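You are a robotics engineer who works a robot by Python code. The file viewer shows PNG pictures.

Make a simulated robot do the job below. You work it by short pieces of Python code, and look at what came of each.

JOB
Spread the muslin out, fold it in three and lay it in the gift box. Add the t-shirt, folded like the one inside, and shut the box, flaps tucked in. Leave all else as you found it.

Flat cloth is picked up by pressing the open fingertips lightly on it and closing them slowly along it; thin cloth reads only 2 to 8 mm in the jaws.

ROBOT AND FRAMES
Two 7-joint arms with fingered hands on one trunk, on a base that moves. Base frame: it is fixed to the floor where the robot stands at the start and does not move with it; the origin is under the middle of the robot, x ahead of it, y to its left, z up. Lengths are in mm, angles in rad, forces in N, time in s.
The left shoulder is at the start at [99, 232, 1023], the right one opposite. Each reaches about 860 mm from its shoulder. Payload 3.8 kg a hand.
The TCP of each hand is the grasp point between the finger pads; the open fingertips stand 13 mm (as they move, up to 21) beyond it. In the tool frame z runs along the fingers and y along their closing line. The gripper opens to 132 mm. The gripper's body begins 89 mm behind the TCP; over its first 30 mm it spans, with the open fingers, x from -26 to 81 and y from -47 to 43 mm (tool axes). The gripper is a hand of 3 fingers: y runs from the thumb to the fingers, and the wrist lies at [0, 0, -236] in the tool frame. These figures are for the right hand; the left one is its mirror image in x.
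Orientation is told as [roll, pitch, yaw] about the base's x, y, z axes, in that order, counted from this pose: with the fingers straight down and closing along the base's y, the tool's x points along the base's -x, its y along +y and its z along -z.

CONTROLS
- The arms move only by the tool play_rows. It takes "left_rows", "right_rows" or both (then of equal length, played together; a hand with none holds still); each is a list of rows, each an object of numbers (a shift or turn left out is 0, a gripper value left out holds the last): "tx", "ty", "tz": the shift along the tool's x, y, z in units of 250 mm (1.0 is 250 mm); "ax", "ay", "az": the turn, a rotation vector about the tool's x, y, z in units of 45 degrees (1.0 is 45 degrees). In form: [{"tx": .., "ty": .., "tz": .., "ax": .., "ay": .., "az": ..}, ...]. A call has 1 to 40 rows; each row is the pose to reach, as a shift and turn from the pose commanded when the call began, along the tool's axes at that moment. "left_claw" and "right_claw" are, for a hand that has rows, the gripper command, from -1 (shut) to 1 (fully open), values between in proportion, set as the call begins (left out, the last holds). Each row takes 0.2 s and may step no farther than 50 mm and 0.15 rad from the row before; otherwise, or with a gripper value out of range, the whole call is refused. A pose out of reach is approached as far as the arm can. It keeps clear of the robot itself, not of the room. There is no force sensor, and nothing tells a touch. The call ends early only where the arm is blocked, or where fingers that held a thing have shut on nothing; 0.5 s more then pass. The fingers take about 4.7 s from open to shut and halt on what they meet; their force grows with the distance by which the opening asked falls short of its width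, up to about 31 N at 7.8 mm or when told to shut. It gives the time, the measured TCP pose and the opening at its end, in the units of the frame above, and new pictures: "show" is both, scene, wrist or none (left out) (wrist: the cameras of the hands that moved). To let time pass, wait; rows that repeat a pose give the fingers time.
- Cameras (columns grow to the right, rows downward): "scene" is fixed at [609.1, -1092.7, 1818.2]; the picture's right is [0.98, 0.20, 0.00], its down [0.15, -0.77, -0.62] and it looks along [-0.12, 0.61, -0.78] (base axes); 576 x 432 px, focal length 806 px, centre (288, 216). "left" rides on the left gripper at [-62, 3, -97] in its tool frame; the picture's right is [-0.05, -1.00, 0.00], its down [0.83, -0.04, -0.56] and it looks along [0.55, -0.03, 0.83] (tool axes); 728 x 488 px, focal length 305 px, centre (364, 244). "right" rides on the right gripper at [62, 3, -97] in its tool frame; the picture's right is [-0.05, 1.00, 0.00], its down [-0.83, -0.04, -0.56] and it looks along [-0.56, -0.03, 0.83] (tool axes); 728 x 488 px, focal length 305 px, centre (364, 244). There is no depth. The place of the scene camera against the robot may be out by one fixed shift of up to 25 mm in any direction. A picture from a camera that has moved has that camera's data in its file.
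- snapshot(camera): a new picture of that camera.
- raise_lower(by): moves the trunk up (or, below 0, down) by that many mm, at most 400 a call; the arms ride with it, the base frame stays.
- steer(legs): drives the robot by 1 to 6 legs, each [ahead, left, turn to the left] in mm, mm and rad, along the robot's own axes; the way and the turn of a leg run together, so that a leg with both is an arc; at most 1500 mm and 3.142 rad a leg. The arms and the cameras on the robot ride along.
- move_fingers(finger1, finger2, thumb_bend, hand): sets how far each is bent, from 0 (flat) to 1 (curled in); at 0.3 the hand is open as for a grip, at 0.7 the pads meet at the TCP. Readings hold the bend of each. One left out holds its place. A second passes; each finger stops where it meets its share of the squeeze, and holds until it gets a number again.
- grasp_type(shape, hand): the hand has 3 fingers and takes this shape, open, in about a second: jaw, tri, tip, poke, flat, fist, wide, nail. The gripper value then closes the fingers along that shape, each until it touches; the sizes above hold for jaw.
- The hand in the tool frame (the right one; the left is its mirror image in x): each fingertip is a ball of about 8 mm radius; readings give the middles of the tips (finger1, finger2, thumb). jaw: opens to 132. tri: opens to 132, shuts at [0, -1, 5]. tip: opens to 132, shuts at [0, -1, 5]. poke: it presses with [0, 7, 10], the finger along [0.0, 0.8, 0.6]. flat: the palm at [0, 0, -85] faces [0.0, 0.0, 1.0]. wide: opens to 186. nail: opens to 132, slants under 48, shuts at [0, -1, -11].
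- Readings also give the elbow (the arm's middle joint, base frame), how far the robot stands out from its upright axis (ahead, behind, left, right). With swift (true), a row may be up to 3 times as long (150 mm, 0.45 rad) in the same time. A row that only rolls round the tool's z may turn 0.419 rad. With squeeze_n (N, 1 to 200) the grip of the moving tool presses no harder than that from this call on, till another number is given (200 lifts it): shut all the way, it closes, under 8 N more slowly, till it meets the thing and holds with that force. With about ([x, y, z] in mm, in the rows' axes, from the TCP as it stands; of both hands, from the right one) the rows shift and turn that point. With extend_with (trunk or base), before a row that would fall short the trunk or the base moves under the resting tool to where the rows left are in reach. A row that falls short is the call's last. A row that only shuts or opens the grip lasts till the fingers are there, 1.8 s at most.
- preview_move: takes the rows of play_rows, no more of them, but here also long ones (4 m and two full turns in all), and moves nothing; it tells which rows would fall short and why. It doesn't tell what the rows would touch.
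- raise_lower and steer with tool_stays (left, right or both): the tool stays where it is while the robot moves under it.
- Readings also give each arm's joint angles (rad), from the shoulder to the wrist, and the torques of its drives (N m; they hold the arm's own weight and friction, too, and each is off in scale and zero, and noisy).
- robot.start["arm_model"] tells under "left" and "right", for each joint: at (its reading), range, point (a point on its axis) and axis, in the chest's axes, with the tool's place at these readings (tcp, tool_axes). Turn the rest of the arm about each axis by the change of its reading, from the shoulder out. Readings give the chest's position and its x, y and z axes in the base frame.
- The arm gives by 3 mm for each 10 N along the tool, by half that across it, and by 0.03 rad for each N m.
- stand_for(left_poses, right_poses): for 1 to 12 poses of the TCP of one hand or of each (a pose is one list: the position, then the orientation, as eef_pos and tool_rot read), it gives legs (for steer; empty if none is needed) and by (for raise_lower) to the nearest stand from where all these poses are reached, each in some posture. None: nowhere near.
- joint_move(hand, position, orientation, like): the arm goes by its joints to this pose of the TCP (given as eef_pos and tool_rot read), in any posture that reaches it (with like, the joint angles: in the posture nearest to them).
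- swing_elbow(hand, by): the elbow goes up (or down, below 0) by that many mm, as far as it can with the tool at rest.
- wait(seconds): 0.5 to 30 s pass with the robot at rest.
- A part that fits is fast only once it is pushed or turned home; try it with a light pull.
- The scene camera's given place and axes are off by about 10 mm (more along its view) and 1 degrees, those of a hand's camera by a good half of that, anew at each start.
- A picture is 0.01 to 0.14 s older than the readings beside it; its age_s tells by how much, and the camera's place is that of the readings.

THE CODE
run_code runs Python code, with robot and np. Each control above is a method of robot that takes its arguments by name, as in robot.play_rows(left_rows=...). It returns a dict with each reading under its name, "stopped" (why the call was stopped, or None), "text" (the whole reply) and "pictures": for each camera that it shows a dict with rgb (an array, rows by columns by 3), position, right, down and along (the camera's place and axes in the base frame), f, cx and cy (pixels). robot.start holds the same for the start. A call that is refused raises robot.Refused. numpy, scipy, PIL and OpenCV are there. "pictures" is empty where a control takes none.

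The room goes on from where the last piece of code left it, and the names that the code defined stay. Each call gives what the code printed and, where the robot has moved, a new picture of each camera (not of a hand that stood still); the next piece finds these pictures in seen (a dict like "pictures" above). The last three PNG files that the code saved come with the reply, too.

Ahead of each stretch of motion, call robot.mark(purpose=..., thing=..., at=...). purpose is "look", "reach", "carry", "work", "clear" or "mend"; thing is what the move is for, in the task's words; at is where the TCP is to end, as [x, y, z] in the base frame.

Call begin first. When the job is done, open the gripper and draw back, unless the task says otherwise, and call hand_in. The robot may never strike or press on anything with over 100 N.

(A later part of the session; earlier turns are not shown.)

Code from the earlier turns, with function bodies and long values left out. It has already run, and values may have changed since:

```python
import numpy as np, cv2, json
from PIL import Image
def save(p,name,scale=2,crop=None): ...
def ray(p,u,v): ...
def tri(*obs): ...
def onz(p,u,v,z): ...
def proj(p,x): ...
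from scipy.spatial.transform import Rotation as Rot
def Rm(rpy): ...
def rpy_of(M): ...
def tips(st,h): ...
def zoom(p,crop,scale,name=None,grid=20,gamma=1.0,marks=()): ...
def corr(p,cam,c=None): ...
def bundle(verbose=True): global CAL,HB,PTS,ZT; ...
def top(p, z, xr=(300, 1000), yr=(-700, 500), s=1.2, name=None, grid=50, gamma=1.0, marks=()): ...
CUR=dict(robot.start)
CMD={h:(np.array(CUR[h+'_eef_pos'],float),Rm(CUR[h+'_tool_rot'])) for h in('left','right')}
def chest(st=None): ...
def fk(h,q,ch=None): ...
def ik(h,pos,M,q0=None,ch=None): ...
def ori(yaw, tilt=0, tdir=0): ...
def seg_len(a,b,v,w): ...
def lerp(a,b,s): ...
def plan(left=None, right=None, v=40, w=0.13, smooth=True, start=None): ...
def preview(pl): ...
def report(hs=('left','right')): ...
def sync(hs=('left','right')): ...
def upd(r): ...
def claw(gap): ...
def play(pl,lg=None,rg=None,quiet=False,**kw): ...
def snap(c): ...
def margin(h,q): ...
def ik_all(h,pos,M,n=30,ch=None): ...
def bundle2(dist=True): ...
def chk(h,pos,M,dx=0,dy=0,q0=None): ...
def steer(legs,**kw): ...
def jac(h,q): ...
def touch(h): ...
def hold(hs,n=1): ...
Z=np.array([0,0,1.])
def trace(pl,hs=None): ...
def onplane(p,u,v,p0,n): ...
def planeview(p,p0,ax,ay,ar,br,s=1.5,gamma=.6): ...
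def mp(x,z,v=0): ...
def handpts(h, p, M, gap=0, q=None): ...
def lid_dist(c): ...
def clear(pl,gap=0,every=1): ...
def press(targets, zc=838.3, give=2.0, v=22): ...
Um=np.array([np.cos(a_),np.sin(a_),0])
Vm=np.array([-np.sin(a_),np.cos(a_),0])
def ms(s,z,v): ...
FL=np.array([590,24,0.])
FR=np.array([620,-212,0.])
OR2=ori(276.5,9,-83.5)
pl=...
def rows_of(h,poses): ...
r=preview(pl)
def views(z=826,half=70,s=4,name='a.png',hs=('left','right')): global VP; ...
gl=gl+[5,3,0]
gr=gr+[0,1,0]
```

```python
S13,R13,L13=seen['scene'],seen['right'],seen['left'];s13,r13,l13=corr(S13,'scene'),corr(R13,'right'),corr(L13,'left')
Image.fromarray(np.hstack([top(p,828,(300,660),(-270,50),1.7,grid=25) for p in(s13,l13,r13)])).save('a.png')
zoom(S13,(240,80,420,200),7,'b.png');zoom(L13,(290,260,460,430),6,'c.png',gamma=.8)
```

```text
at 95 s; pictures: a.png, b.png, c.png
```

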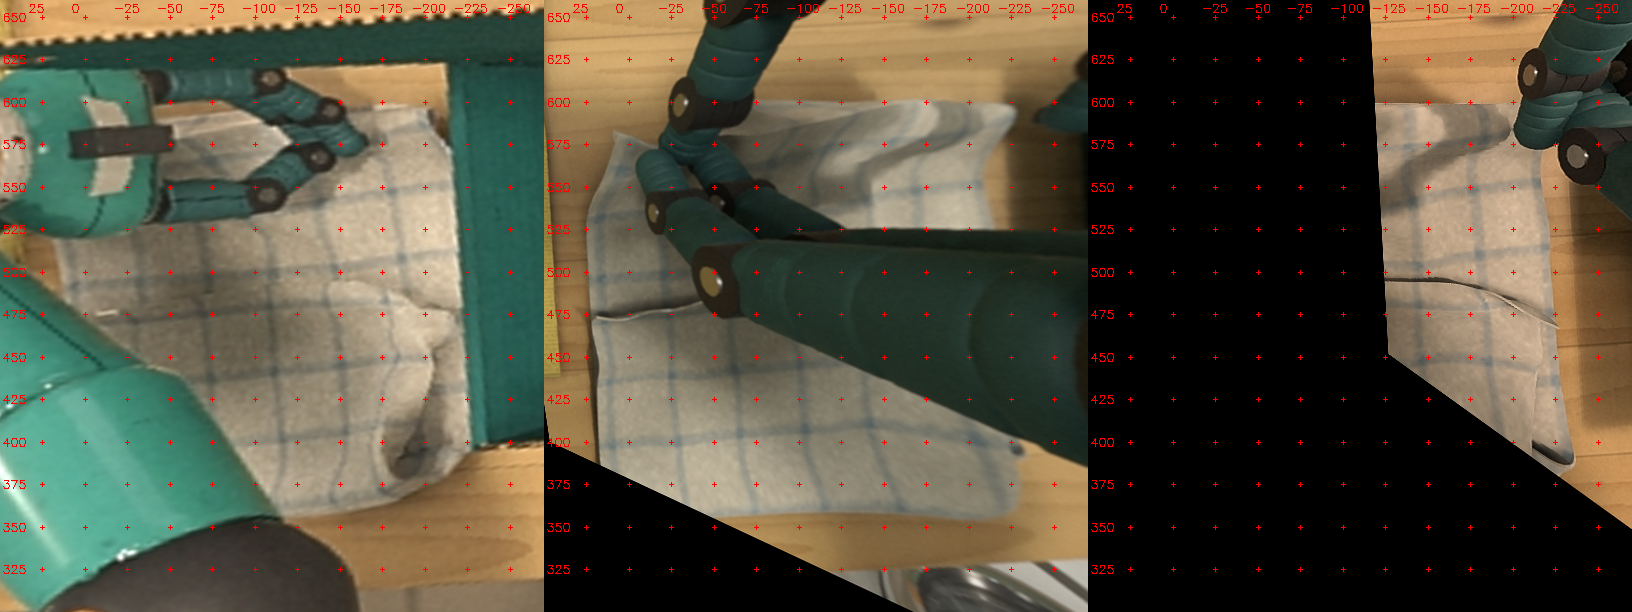

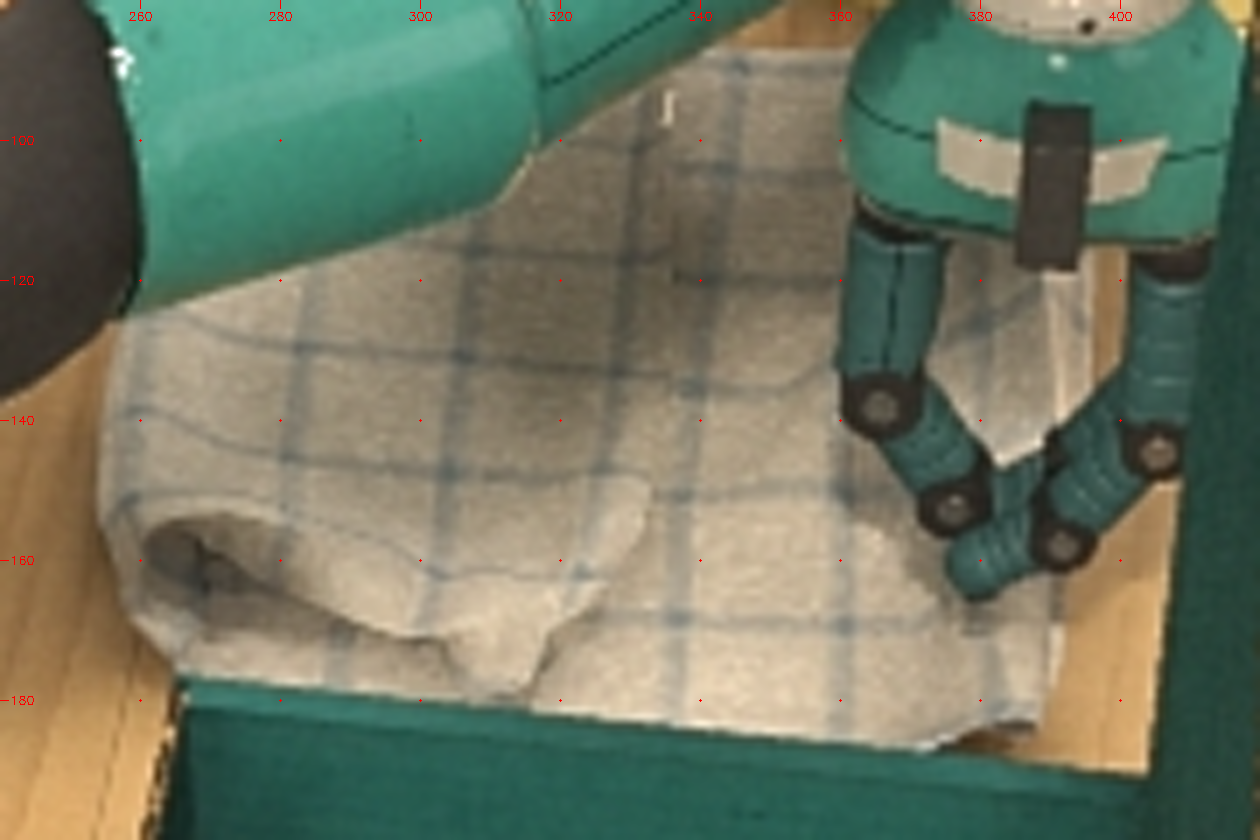

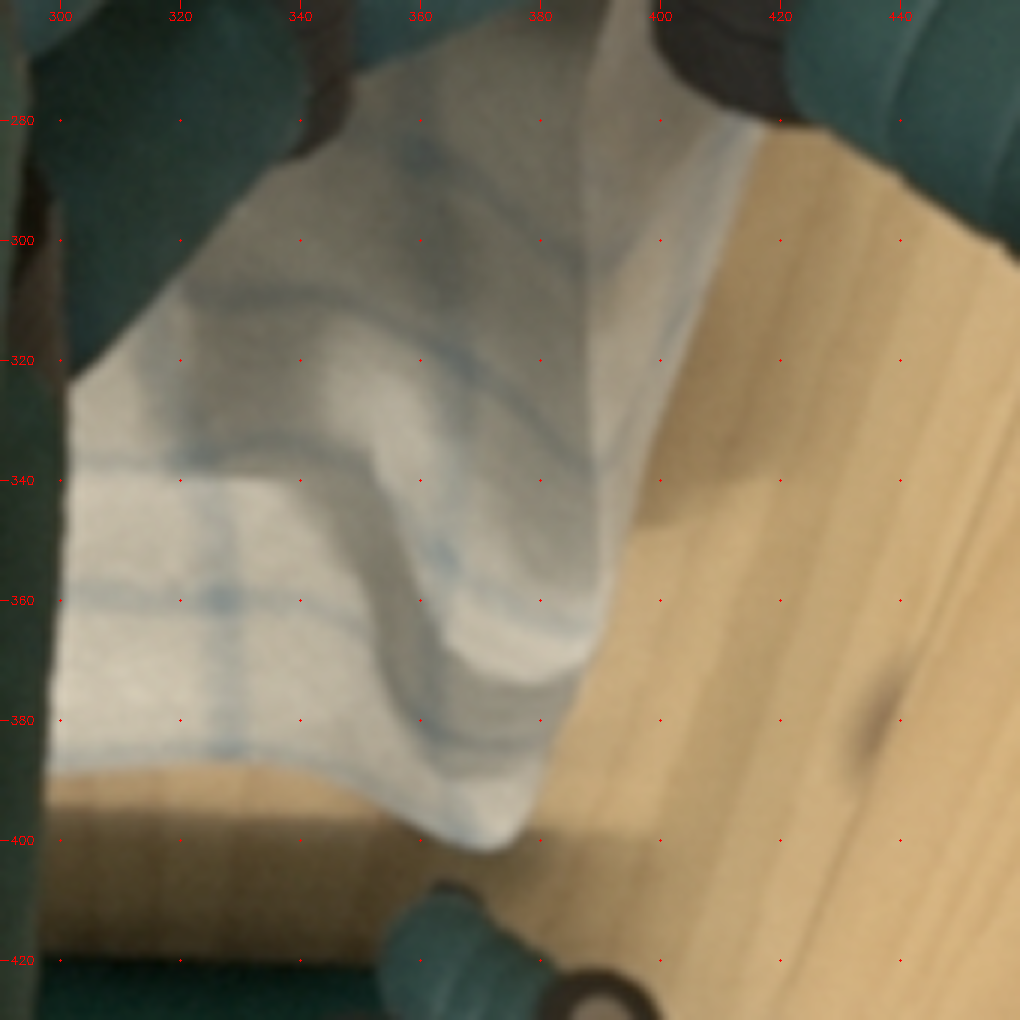

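```python
gr=np.array([582,-185,0.])
robot.mark(purpose='mend',thing='muslin',at=[582,-185,836])
pl=plan(right=[(gr+876*Z,ori(273))],w=.05);clear(pl,32)
pl['right']+= [pl['right'][-1]]*3
play(pl,rg=34);print(CUR['right_fingertips']);views(hs=('right',))
```

```text
right lid clearance (np.float64(9.9), 4, 18) lowest non-tip 877 q end [ 1.78  0.79 -1.28  1.33 -1.58  1.54 -2.27] err 0.0
right [ 581.9 -185.8  877.5] d [-0.1 -0.8  1.5] rot [  0.    0.1 -87.1] dr [ 0.1  0.  -0.1] gap 36.1 bend [0.59, 0.59, 0.59] q [ 1.78  0.79 -1.27  1.33 -1.58  1.54 -2.27] elb [380.2, -405.9, 1123.0]
[[12.4, 26.0, 6.4], [-11.7, 24.6, 4.8], [-0.3, -27.2, 3.5]]
at 98 s; pictures: scene, right, a.png
```

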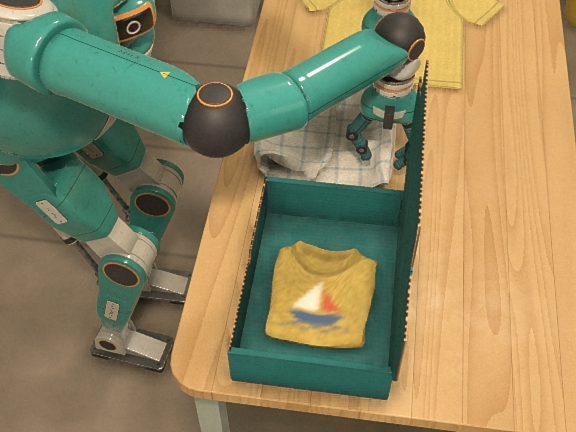

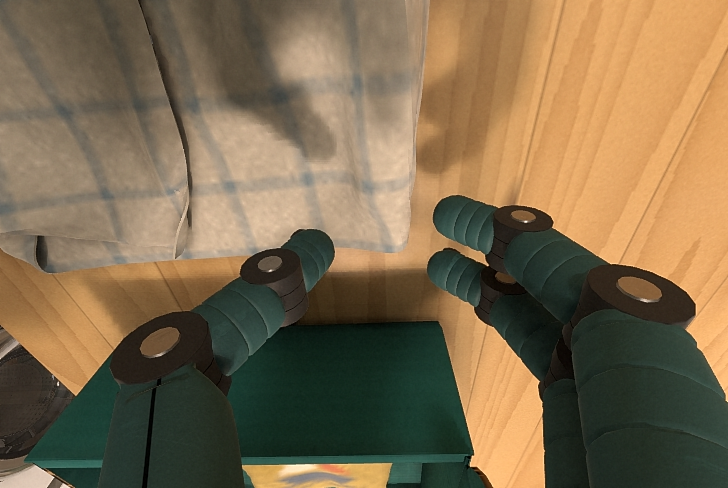

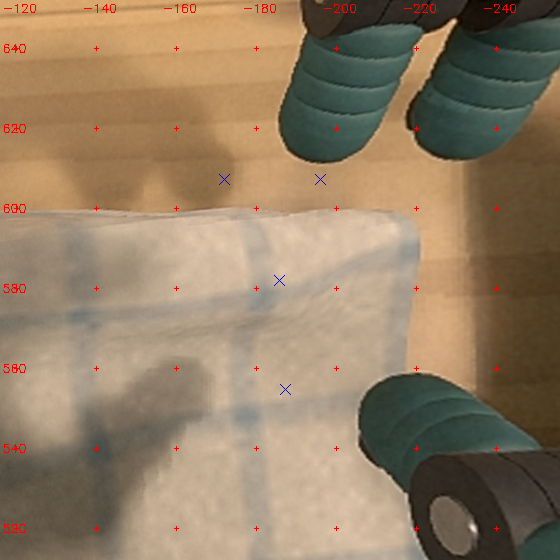

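```python
gr=np.array([585,-187,0.])
press({'right':gr},zc=838.0,give=2.8)
Ra=snap('right')
play(hold(['right'],2),rg=0)
print(CUR['right_fingertips'])
Image.fromarray(Ra['rgb']).save('a.png')
```

```text
{'right': (838.7, np.float64(3.5))}
right [ 584.5 -187.2  838.9] d [-0.5 -0.2  3.7] rot [  0.    0.2 -87. ] dr [ 0.2  0.  -0. ] gap 0.0 bend [0.72, 0.71, 0.7] q [ 1.73  0.77 -1.3   1.3  -1.61  1.48 -2.28] elb [379.0, -403.1, 1103.9]
[[11.7, 3.2, 4.3], [-12.1, 5.4, 5.0], [-0.3, -7.8, 2.6]]
at 103 s; pictures: scene, right, a.png
```

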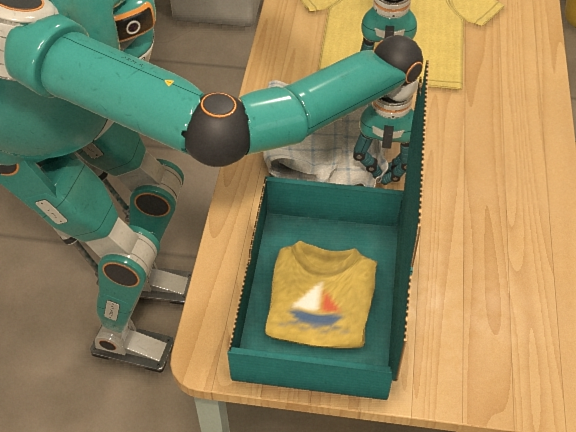

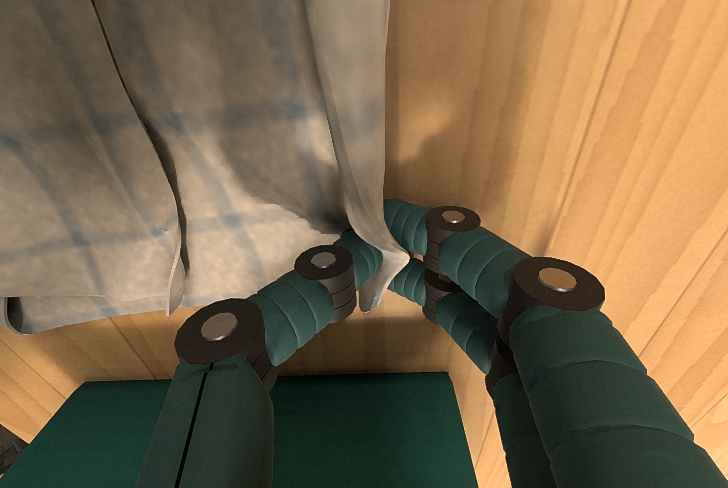

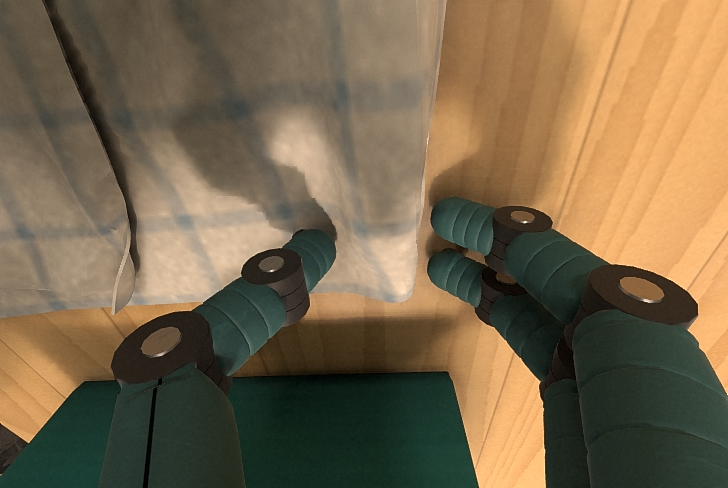

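```python
S14,R14,L14=seen['scene'],seen['right'],snap('left');s14,r14,l14=corr(S14,'scene'),corr(R14,'right'),corr(L14,'left')
Image.fromarray(np.hstack([top(p,828,(330,660),(-260,60),1.7,grid=25) for p in(s14,l14,r14)])).save('a.png')
zoom(R14,(260,150,480,340),5,'b.png',gamma=.8);zoom(L14,(0,40,500,450),2,'c.png',gamma=.8,grid=0)
```

```text
at 107 s; pictures: a.png, b.png, c.png
```

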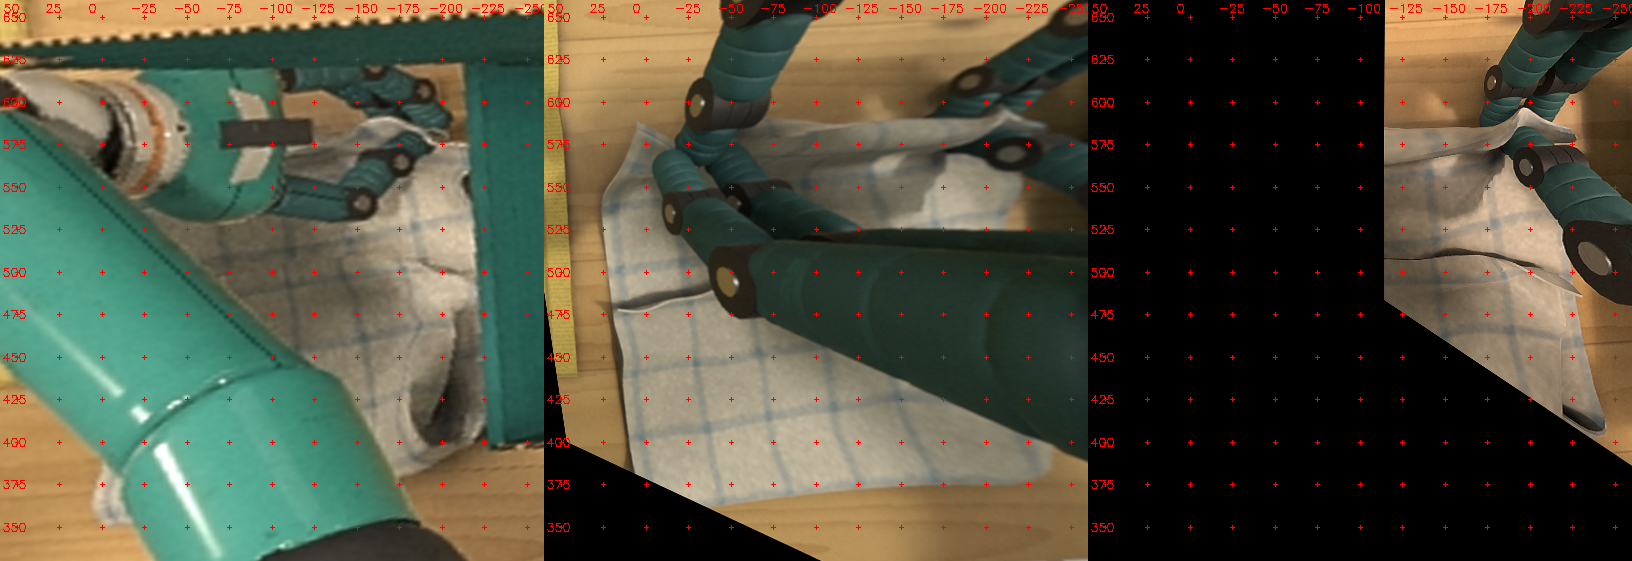

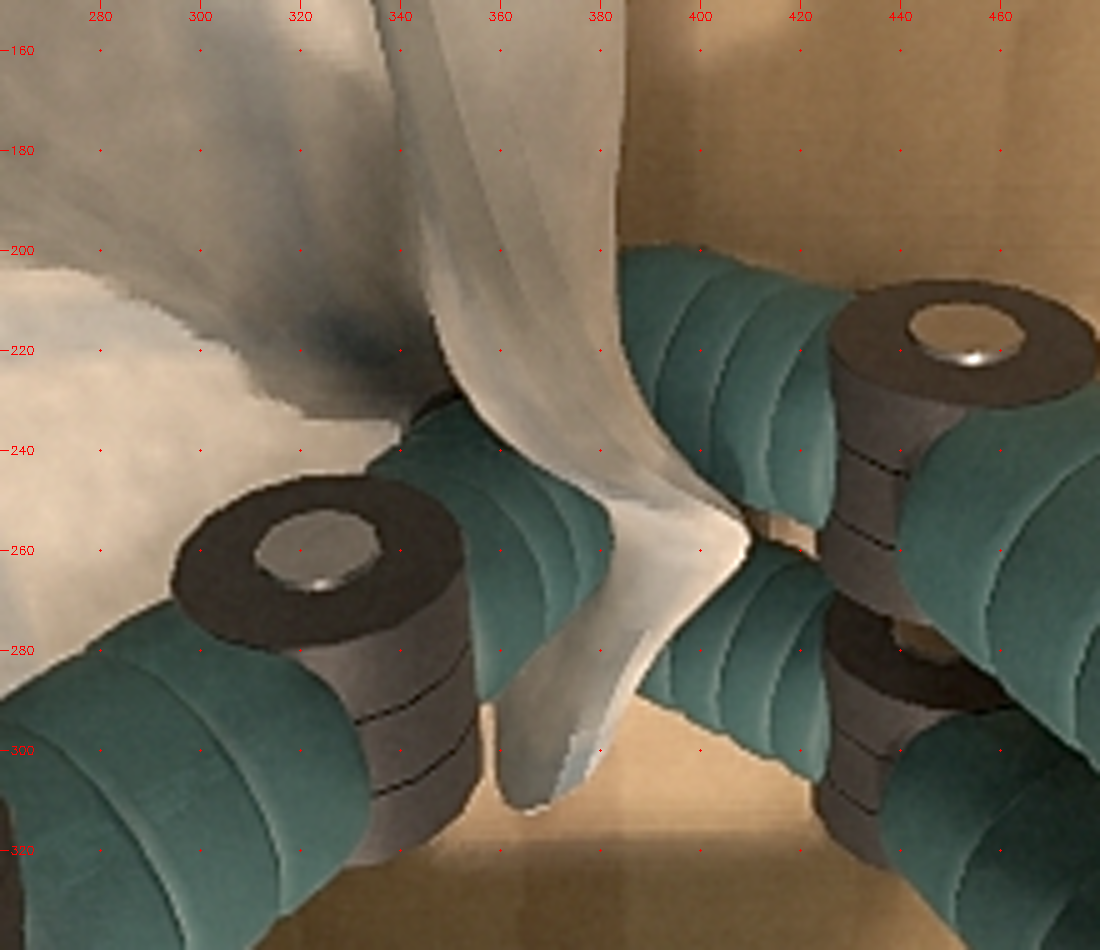

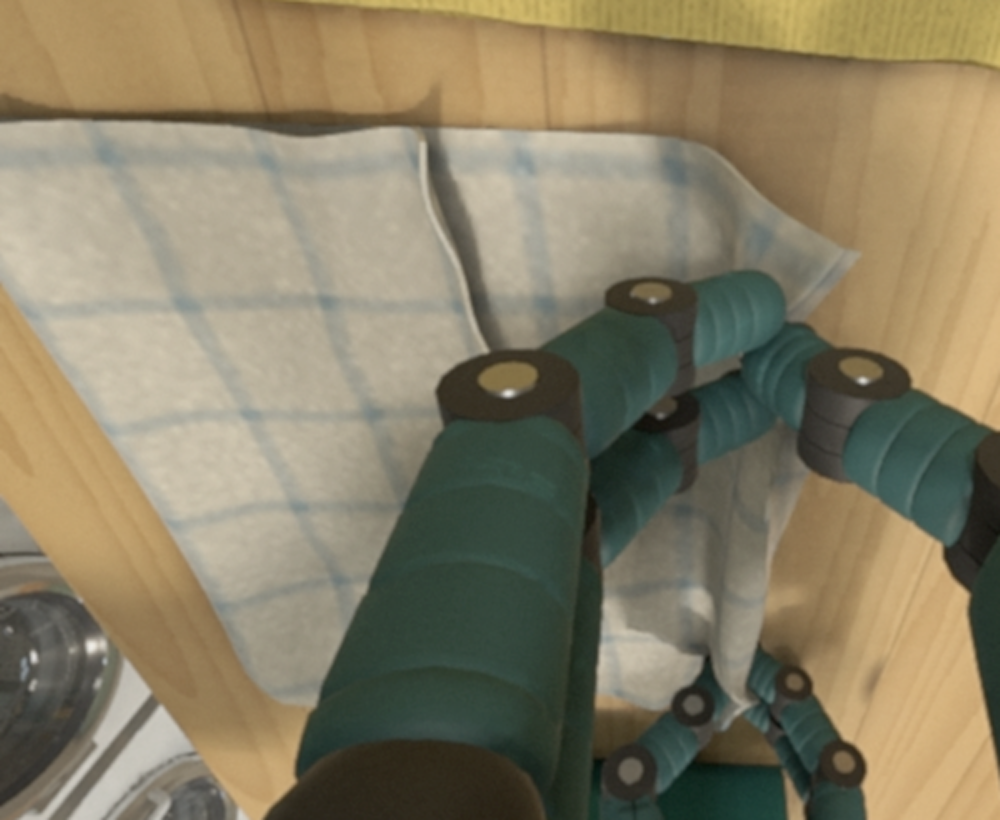

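```python
a_=np.radians(7);Um=np.array([np.cos(a_),np.sin(a_),0]);Vm=np.array([-np.sin(a_),np.cos(a_),0]);NC=np.array([371,-110,0.])
def mn(s,z,v): return NC+s*Um+v*Vm+z*Z
for h in CMD: print(h,(CMD[h][0]-NC)@Um,(CMD[h][0]-NC)@Vm)
vl=(CMD['left'][0]-NC)@Vm;vr=(CMD['right'][0]-NC)@Vm
lw=[(mn(198,888,vl),ori(97)),(mn(170,908,vl),ori(97,4,7)),(mn(125,910,vl),ori(97,12,7)),(mn(80,884,vl),ori(97,22,7)),(mn(56,858,vl),ori(97,28,7))]
rw=[(mn(195,860,vr),ori(274)),(mn(172,888,vr),ori(276,7,7)),(mn(135,895,vr),ori(277,17,7)),(mn(98,878,vr),ori(277,28,7)),(mn(77,858,vr),ori(277,36,7))]
pl=plan(left=lw,right=rw,v=18,w=.1);r=preview(pl);clear(pl)
if 'every row is in reach' in r['text']:
    robot.mark(purpose='work',thing='muslin',at=mn(77,858,vr).round().tolist())
    play(pl)
    La,Ra=snap('left'),snap('right')
    robot.mark(purpose='clear',thing='muslin',at=mn(50,880,vr).round().tolist())
    play(hold(['left','right'],1),lg=28,rg=30,quiet=True)
    Lb,Rb=snap('left'),snap('right')
    Image.fromarray(np.vstack([np.hstack([La['rgb'],Ra['rgb']]),np.hstack([Lb['rgb'],Rb['rgb']])])).save('a.png')
```

```text
left 203.80088078395767 82.98650859488271
right 203.02093700904655 -102.50609316508336
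{'left': 12, 'right': 12} every row is in reach
left fingertips at the last pose, as now bent (base frame): [[412.0, -10.0, 853.0], [417.0, -33.0, 854.0], [421.0, -21.0, 858.0]]
right fingertips at the last pose, as now bent (base frame): [[464.0, -190.0, 857.0], [468.0, -214.0, 858.0], [455.0, -203.0, 852.0]]
left lid clearance (np.float64(180.8), 0, 19) lowest non-tip 845 q end [ 1.91  0.74 -1.58  2.28 -2.12  1.56  2.13] err 0.0
right lid clearance (np.float64(2.0), 0, 19) lowest non-tip 841 q end [ 1.53  1.12 -1.34  2.42 -2.45  1.44 -1.53] err 0.0
left [414.3 -22.2 859.7] d [-2.2 -1.4  1.7] rot [-27.7   0.2  97.1] dr [-0.3  0.3  0.1] gap 0.0 bend [0.72, 0.72, 0.7] q [ 1.95  0.74 -1.61  2.28 -2.09  1.53  2.16] elb [387.1, 238.1, 1158.0]
right [ 459.4 -202.1  859.3] d [-0.5  0.3  1.3] rot [ 36.    0.1 -83.4] dr [ 0.1 -0.  -0.4] gap 0.0 bend [0.72, 0.71, 0.71] q [ 1.58  1.13 -1.39  2.42 -2.44  1.43 -1.49] elb [319.9, -512.9, 1104.1]
at 115 s; pictures: scene, right, left, a.png
```

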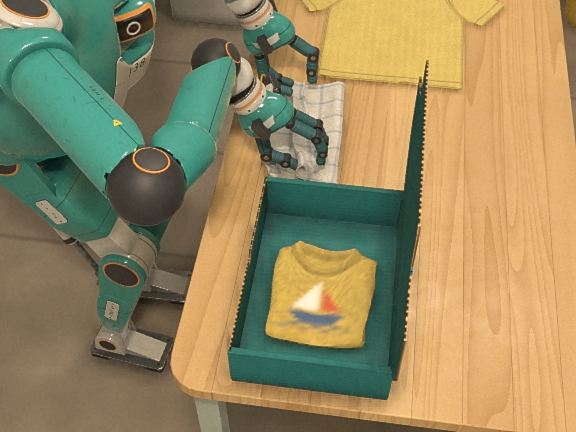

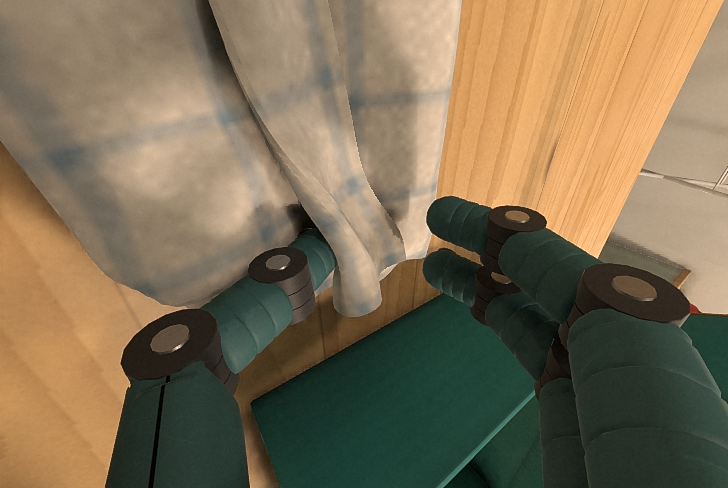

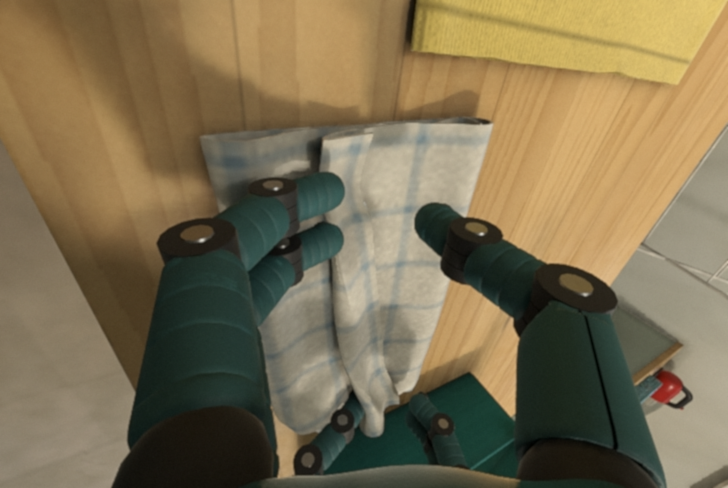

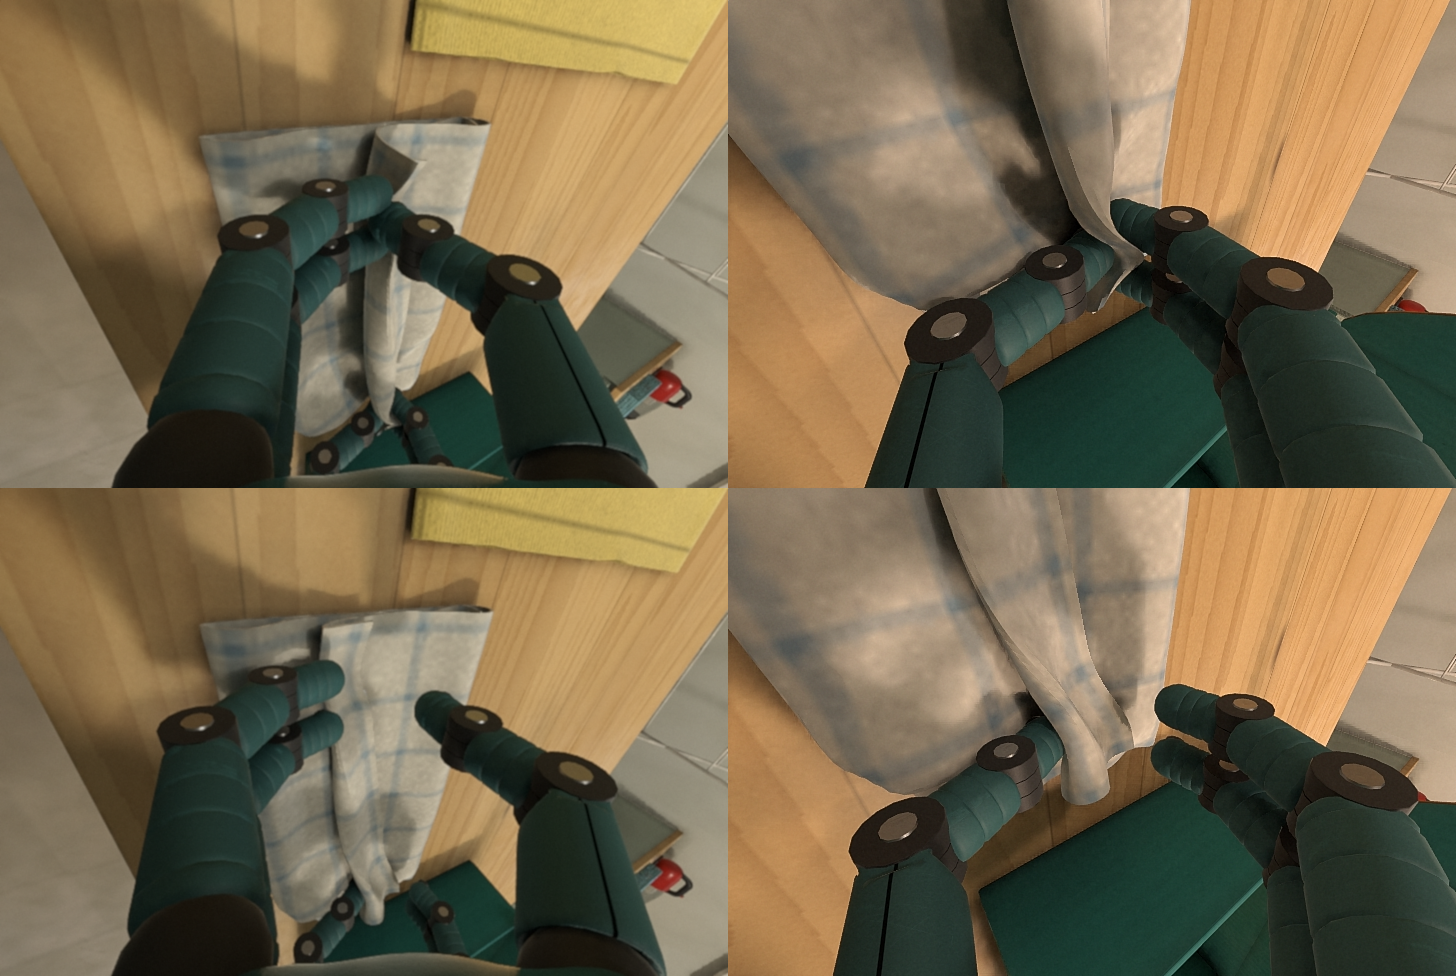

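```python
S15,R15,L15=seen['scene'],Rb,Lb;s15,r15,l15=corr(S15,'scene'),corr(R15,'right'),corr(L15,'left')
zoom(S15,(250,70,360,190),9,'a.png');zoom(R15,(180,0,480,340),4,'b.png',gamma=.8);zoom(L15,(190,100,510,450),4,'c.png',gamma=.8)
print(tips(CUR,'left').round(),tips(CUR,'right').round())
```

```text
[[396. -12. 845.]
 [399. -36. 845.]
 [436. -19. 867.]] [[ 480. -187.  870.]
 [ 482. -211.  868.]
 [ 443. -204.  841.]]
at 115 s; pictures: a.png, b.png, c.png
```

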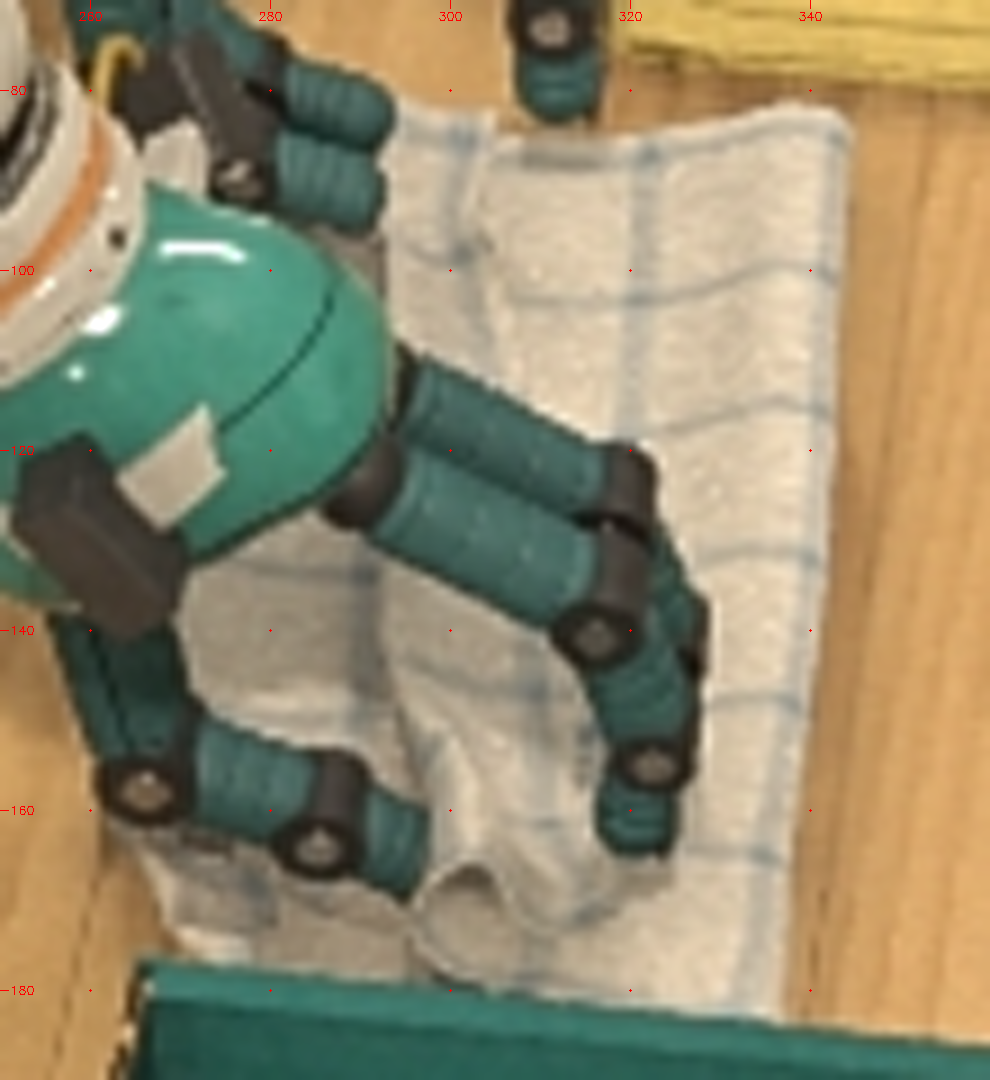

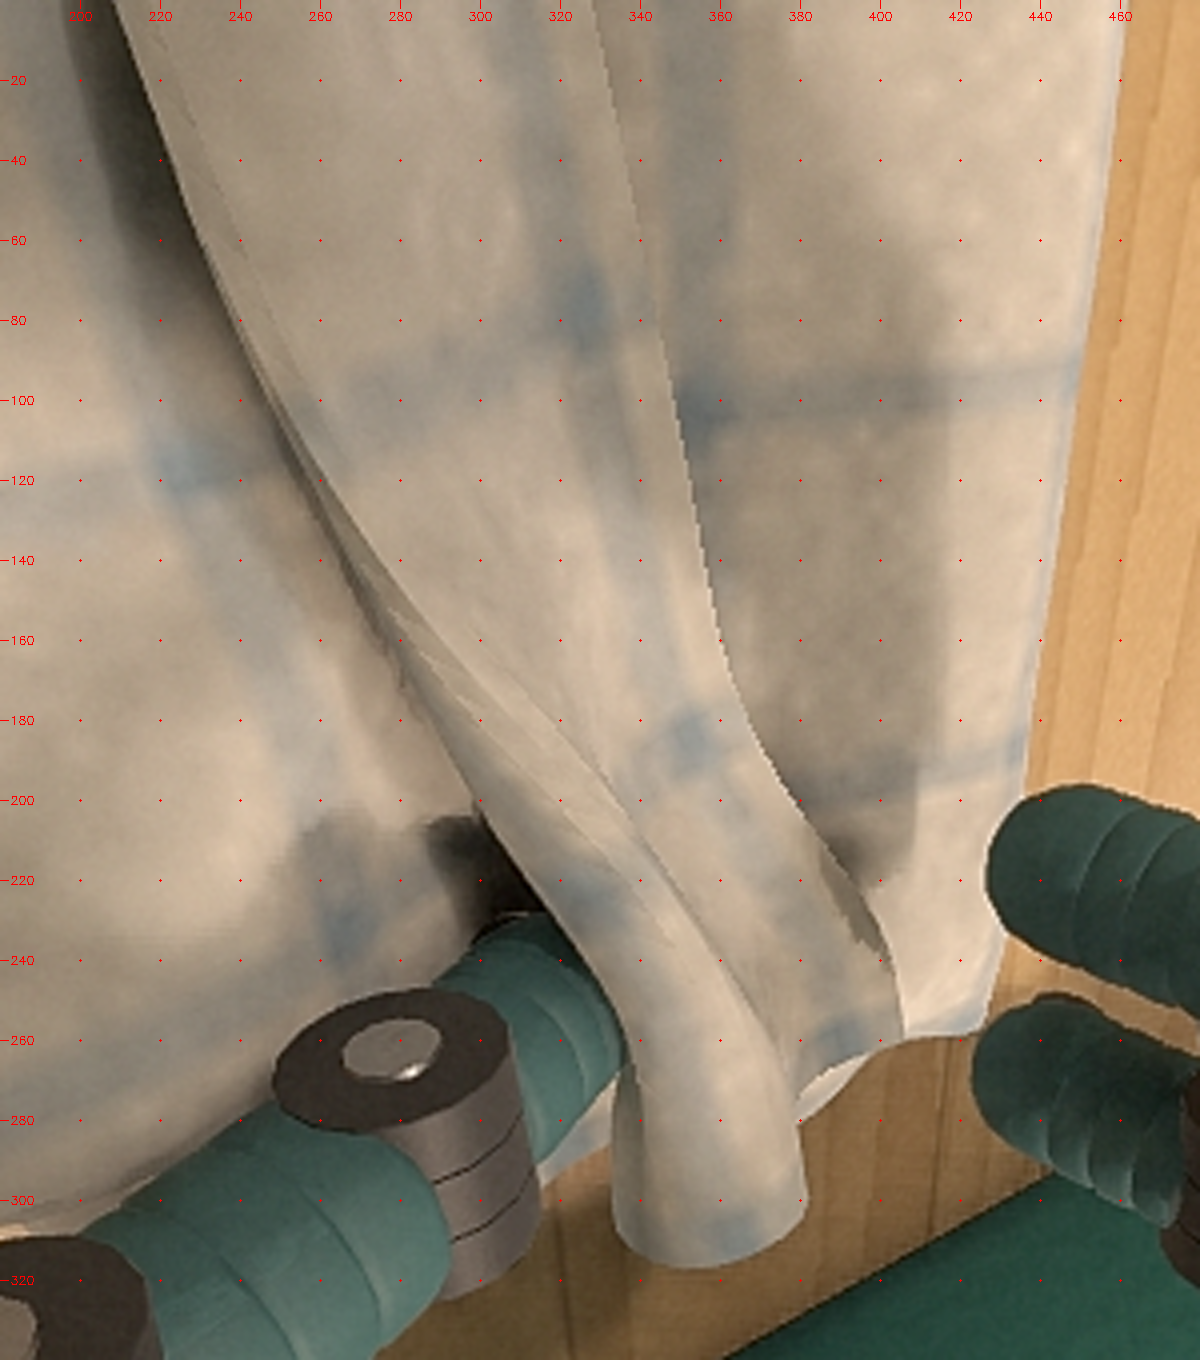

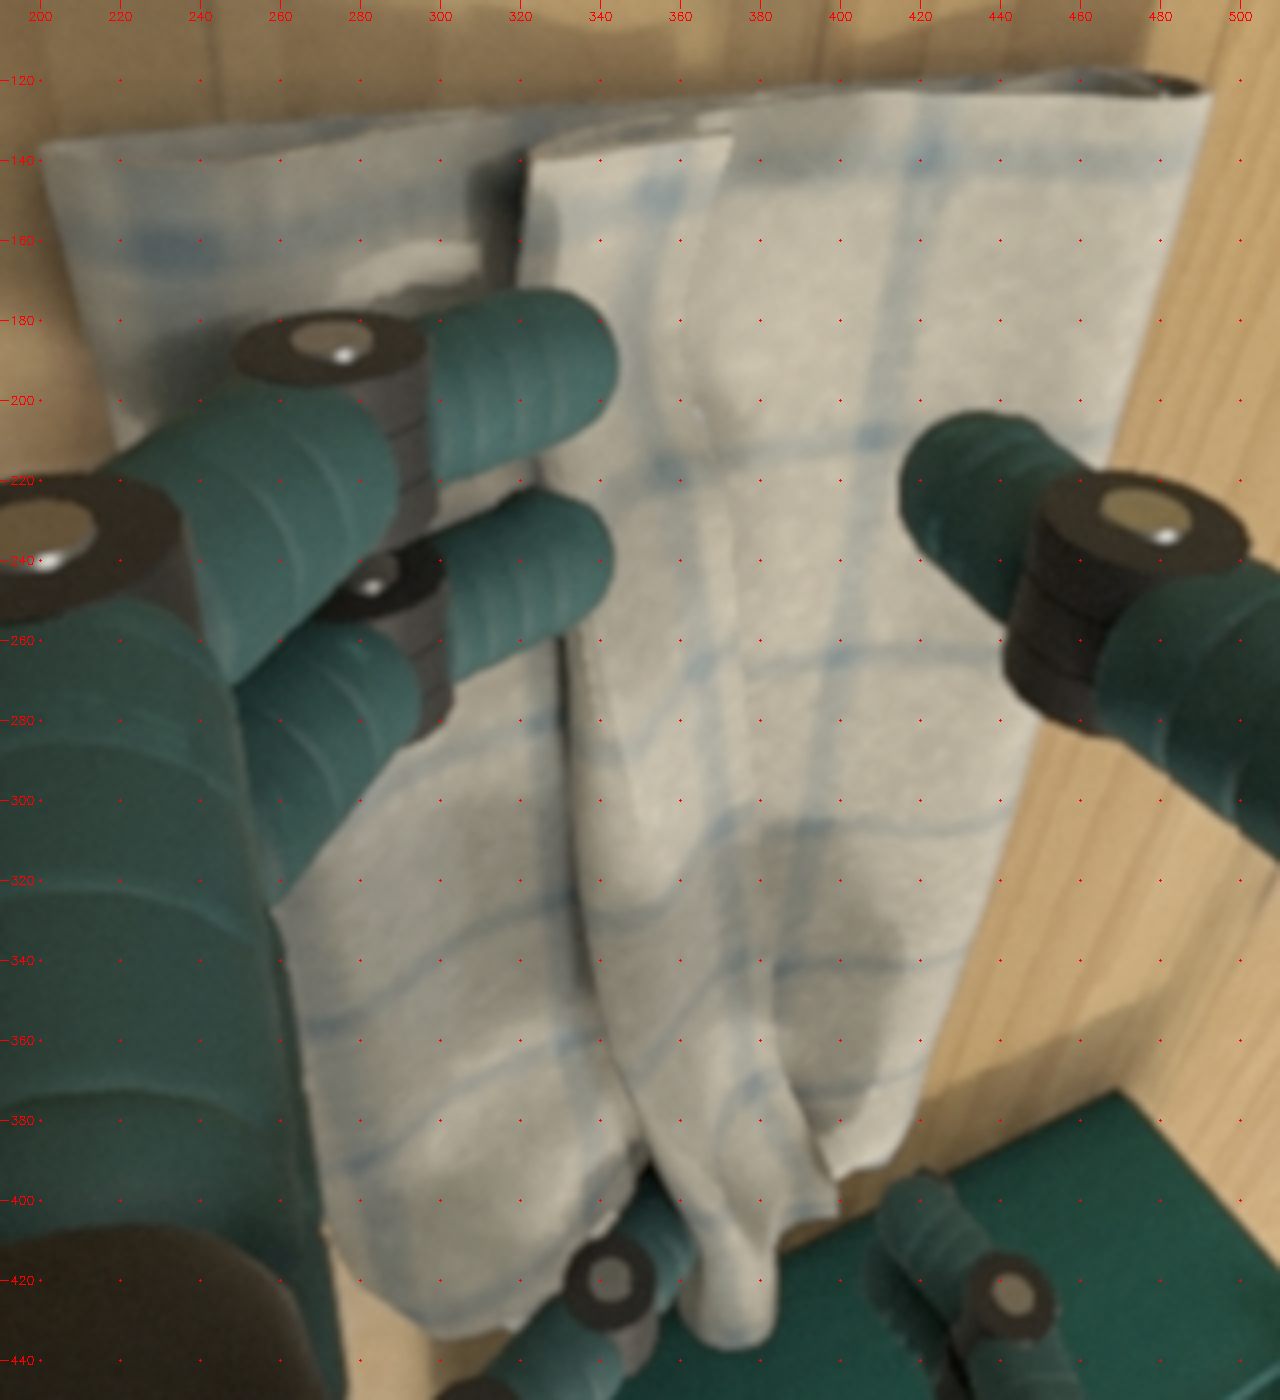

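```python
for n,obs in(('body j4',((r15,355,103),(l15,386,342))),('hem j4',((r15,326,80),(l15,376,338),(s15,309.5,146.5))),('hem j5',((r15,353,186),(l15,378,372),(s15,310,161.5))),('hem j6',((r15,390,258),(l15,390,401),(s15,313,171))),('corner',((r15,405,259),(l15,399,404))),('roll',((r15,356,315),(l15,376,435),(s15,302,166.5))),
  ('near j4',((r15,228,116),(l15,333,361))),('hem j0',((l15,355,148),(s15,301.5,86))),('hem j1',((l15,357,218),(s15,301,98))),('body j0',((l15,421,138),(s15,322,88))),('body j1',((l15,408,209),(s15,321,103.5))),('fold L',((l15,493,123),(s15,344.5,84)))):
    print(n,tri(*obs))
```

```text
body j4 (array([ 471.1, -156. ,  821.7]), [0.4, 0.4])
hem j4 (array([ 456. , -145.4,  825.5]), [2.9, 2.9, 2.5])
hem j5 (array([ 463.6, -183.1,  830.6]), [2.7, 2.8, 1.9])
hem j6 (array([ 474.6, -213.6,  843.2]), [3.6, 3.8, 2.1])
corner (array([ 488.4, -223. ,  841.2]), [1.0, 1.0])
roll (array([ 453.1, -222.6,  857.7]), [4.9, 2.9, 3.2])
near j4 (array([ 424.8, -158.9,  820.3]), [0.6, 0.6])
hem j0 (array([413. ,  -1.4, 830.2]), [1.6, 1.6])
hem j1 (array([418.5, -34.7, 832. ]), [1.4, 1.4])
body j0 (array([449.8,   3.4, 828. ]), [1.4, 1.4])
body j1 (array([454.7, -35.6, 826.2]), [0.9, 0.9])
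fold L (array([488.6,  14. , 835.1]), [0.9, 0.9])
at 115 s; pictures: none, as the robot has not moved
```

```python
robot.mark(purpose='mend',thing='muslin',at=[375,-208,866])
ob=ori(277,10,187)
pl=plan(right=[([462,-199,857],ori(277,5,7)),([463,-198,851],ob),([400,-205,850.5],ob),([372,-208,858],ob),([365,-209,885],ob)],v=[20,8,14,14,25],w=.11)
preview(pl);play(pl,rg=60)
Ra,La=snap('right'),snap('left')
Image.fromarray(np.hstack([La['rgb'],Ra['rgb']])).save('a.png')
```

```text
{'right': 17} every row is in reach
right fingertips at the last pose, as now bent (base frame): [[386.0, -194.0, 877.0], [388.0, -218.0, 877.0], [340.0, -212.0, 886.0]]
right [ 364.5 -208.7  886.4] d [-0.5  0.3  1.4] rot [ -9.7  -0.1 -83.2] dr [-0.  -0.3 -0.2] gap 59.1 bend [0.52, 0.52, 0.52] q [ 1.75  1.11 -1.29  2.15 -1.39  1.53 -1.83] elb [335.1, -494.0, 1144.0]
at 119 s; pictures: scene, right, a.png
```

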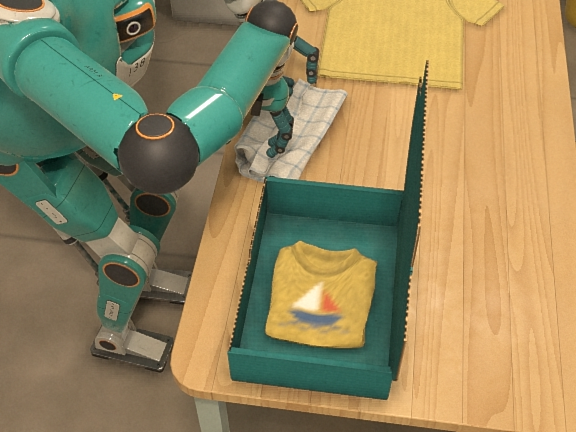

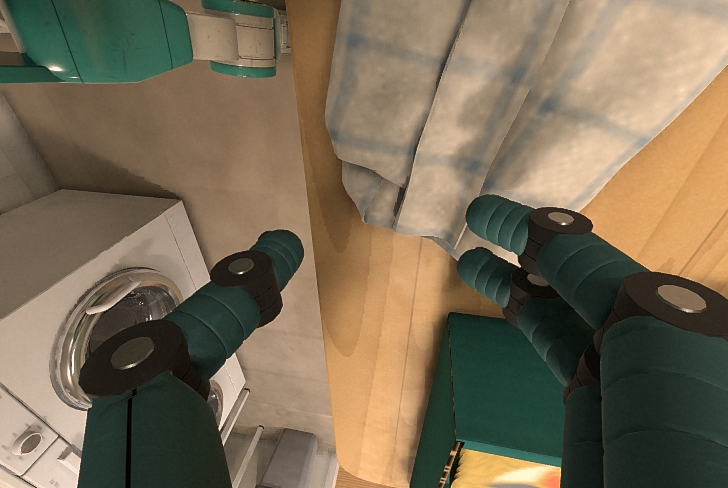

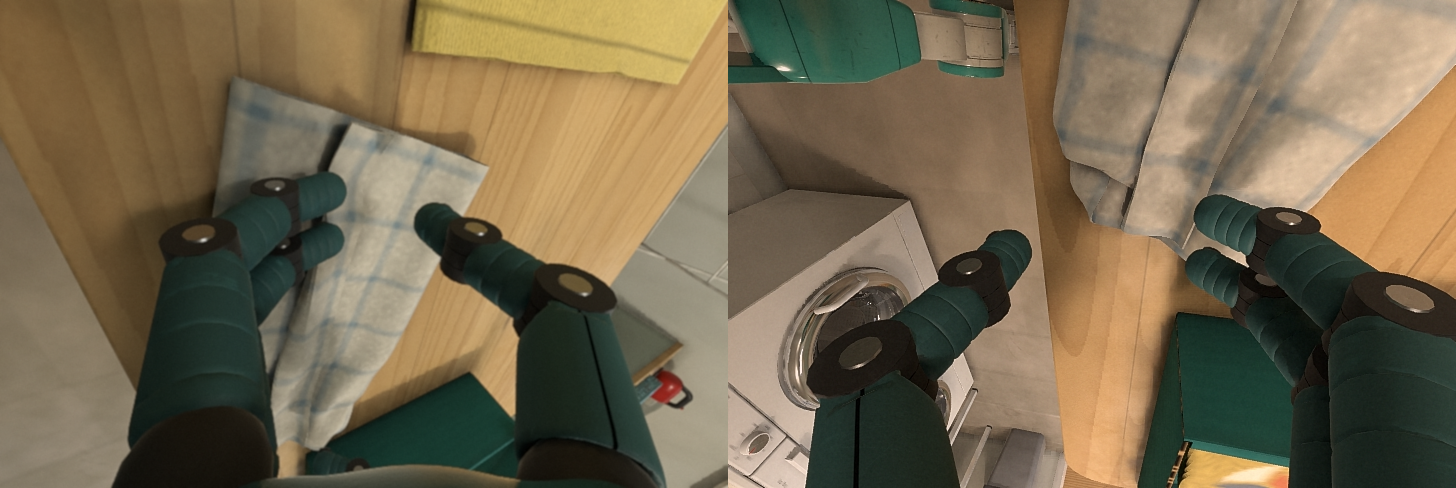

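```python
S16,R16,L16=seen['scene'],Ra,La;s16,r16,l16=corr(S16,'scene'),corr(R16,'right'),corr(L16,'left')
Image.fromarray(np.hstack([top(p,829,(290,530),(-270,60),1.8,grid=25) for p in(s16,l16,r16)])).save('a.png')
zoom(S16,(225,70,360,190),8,'b.png');zoom(R16,(300,0,728,280),3,'c.png',gamma=.8)
```

```text
at 119 s; pictures: a.png, b.png, c.png
```

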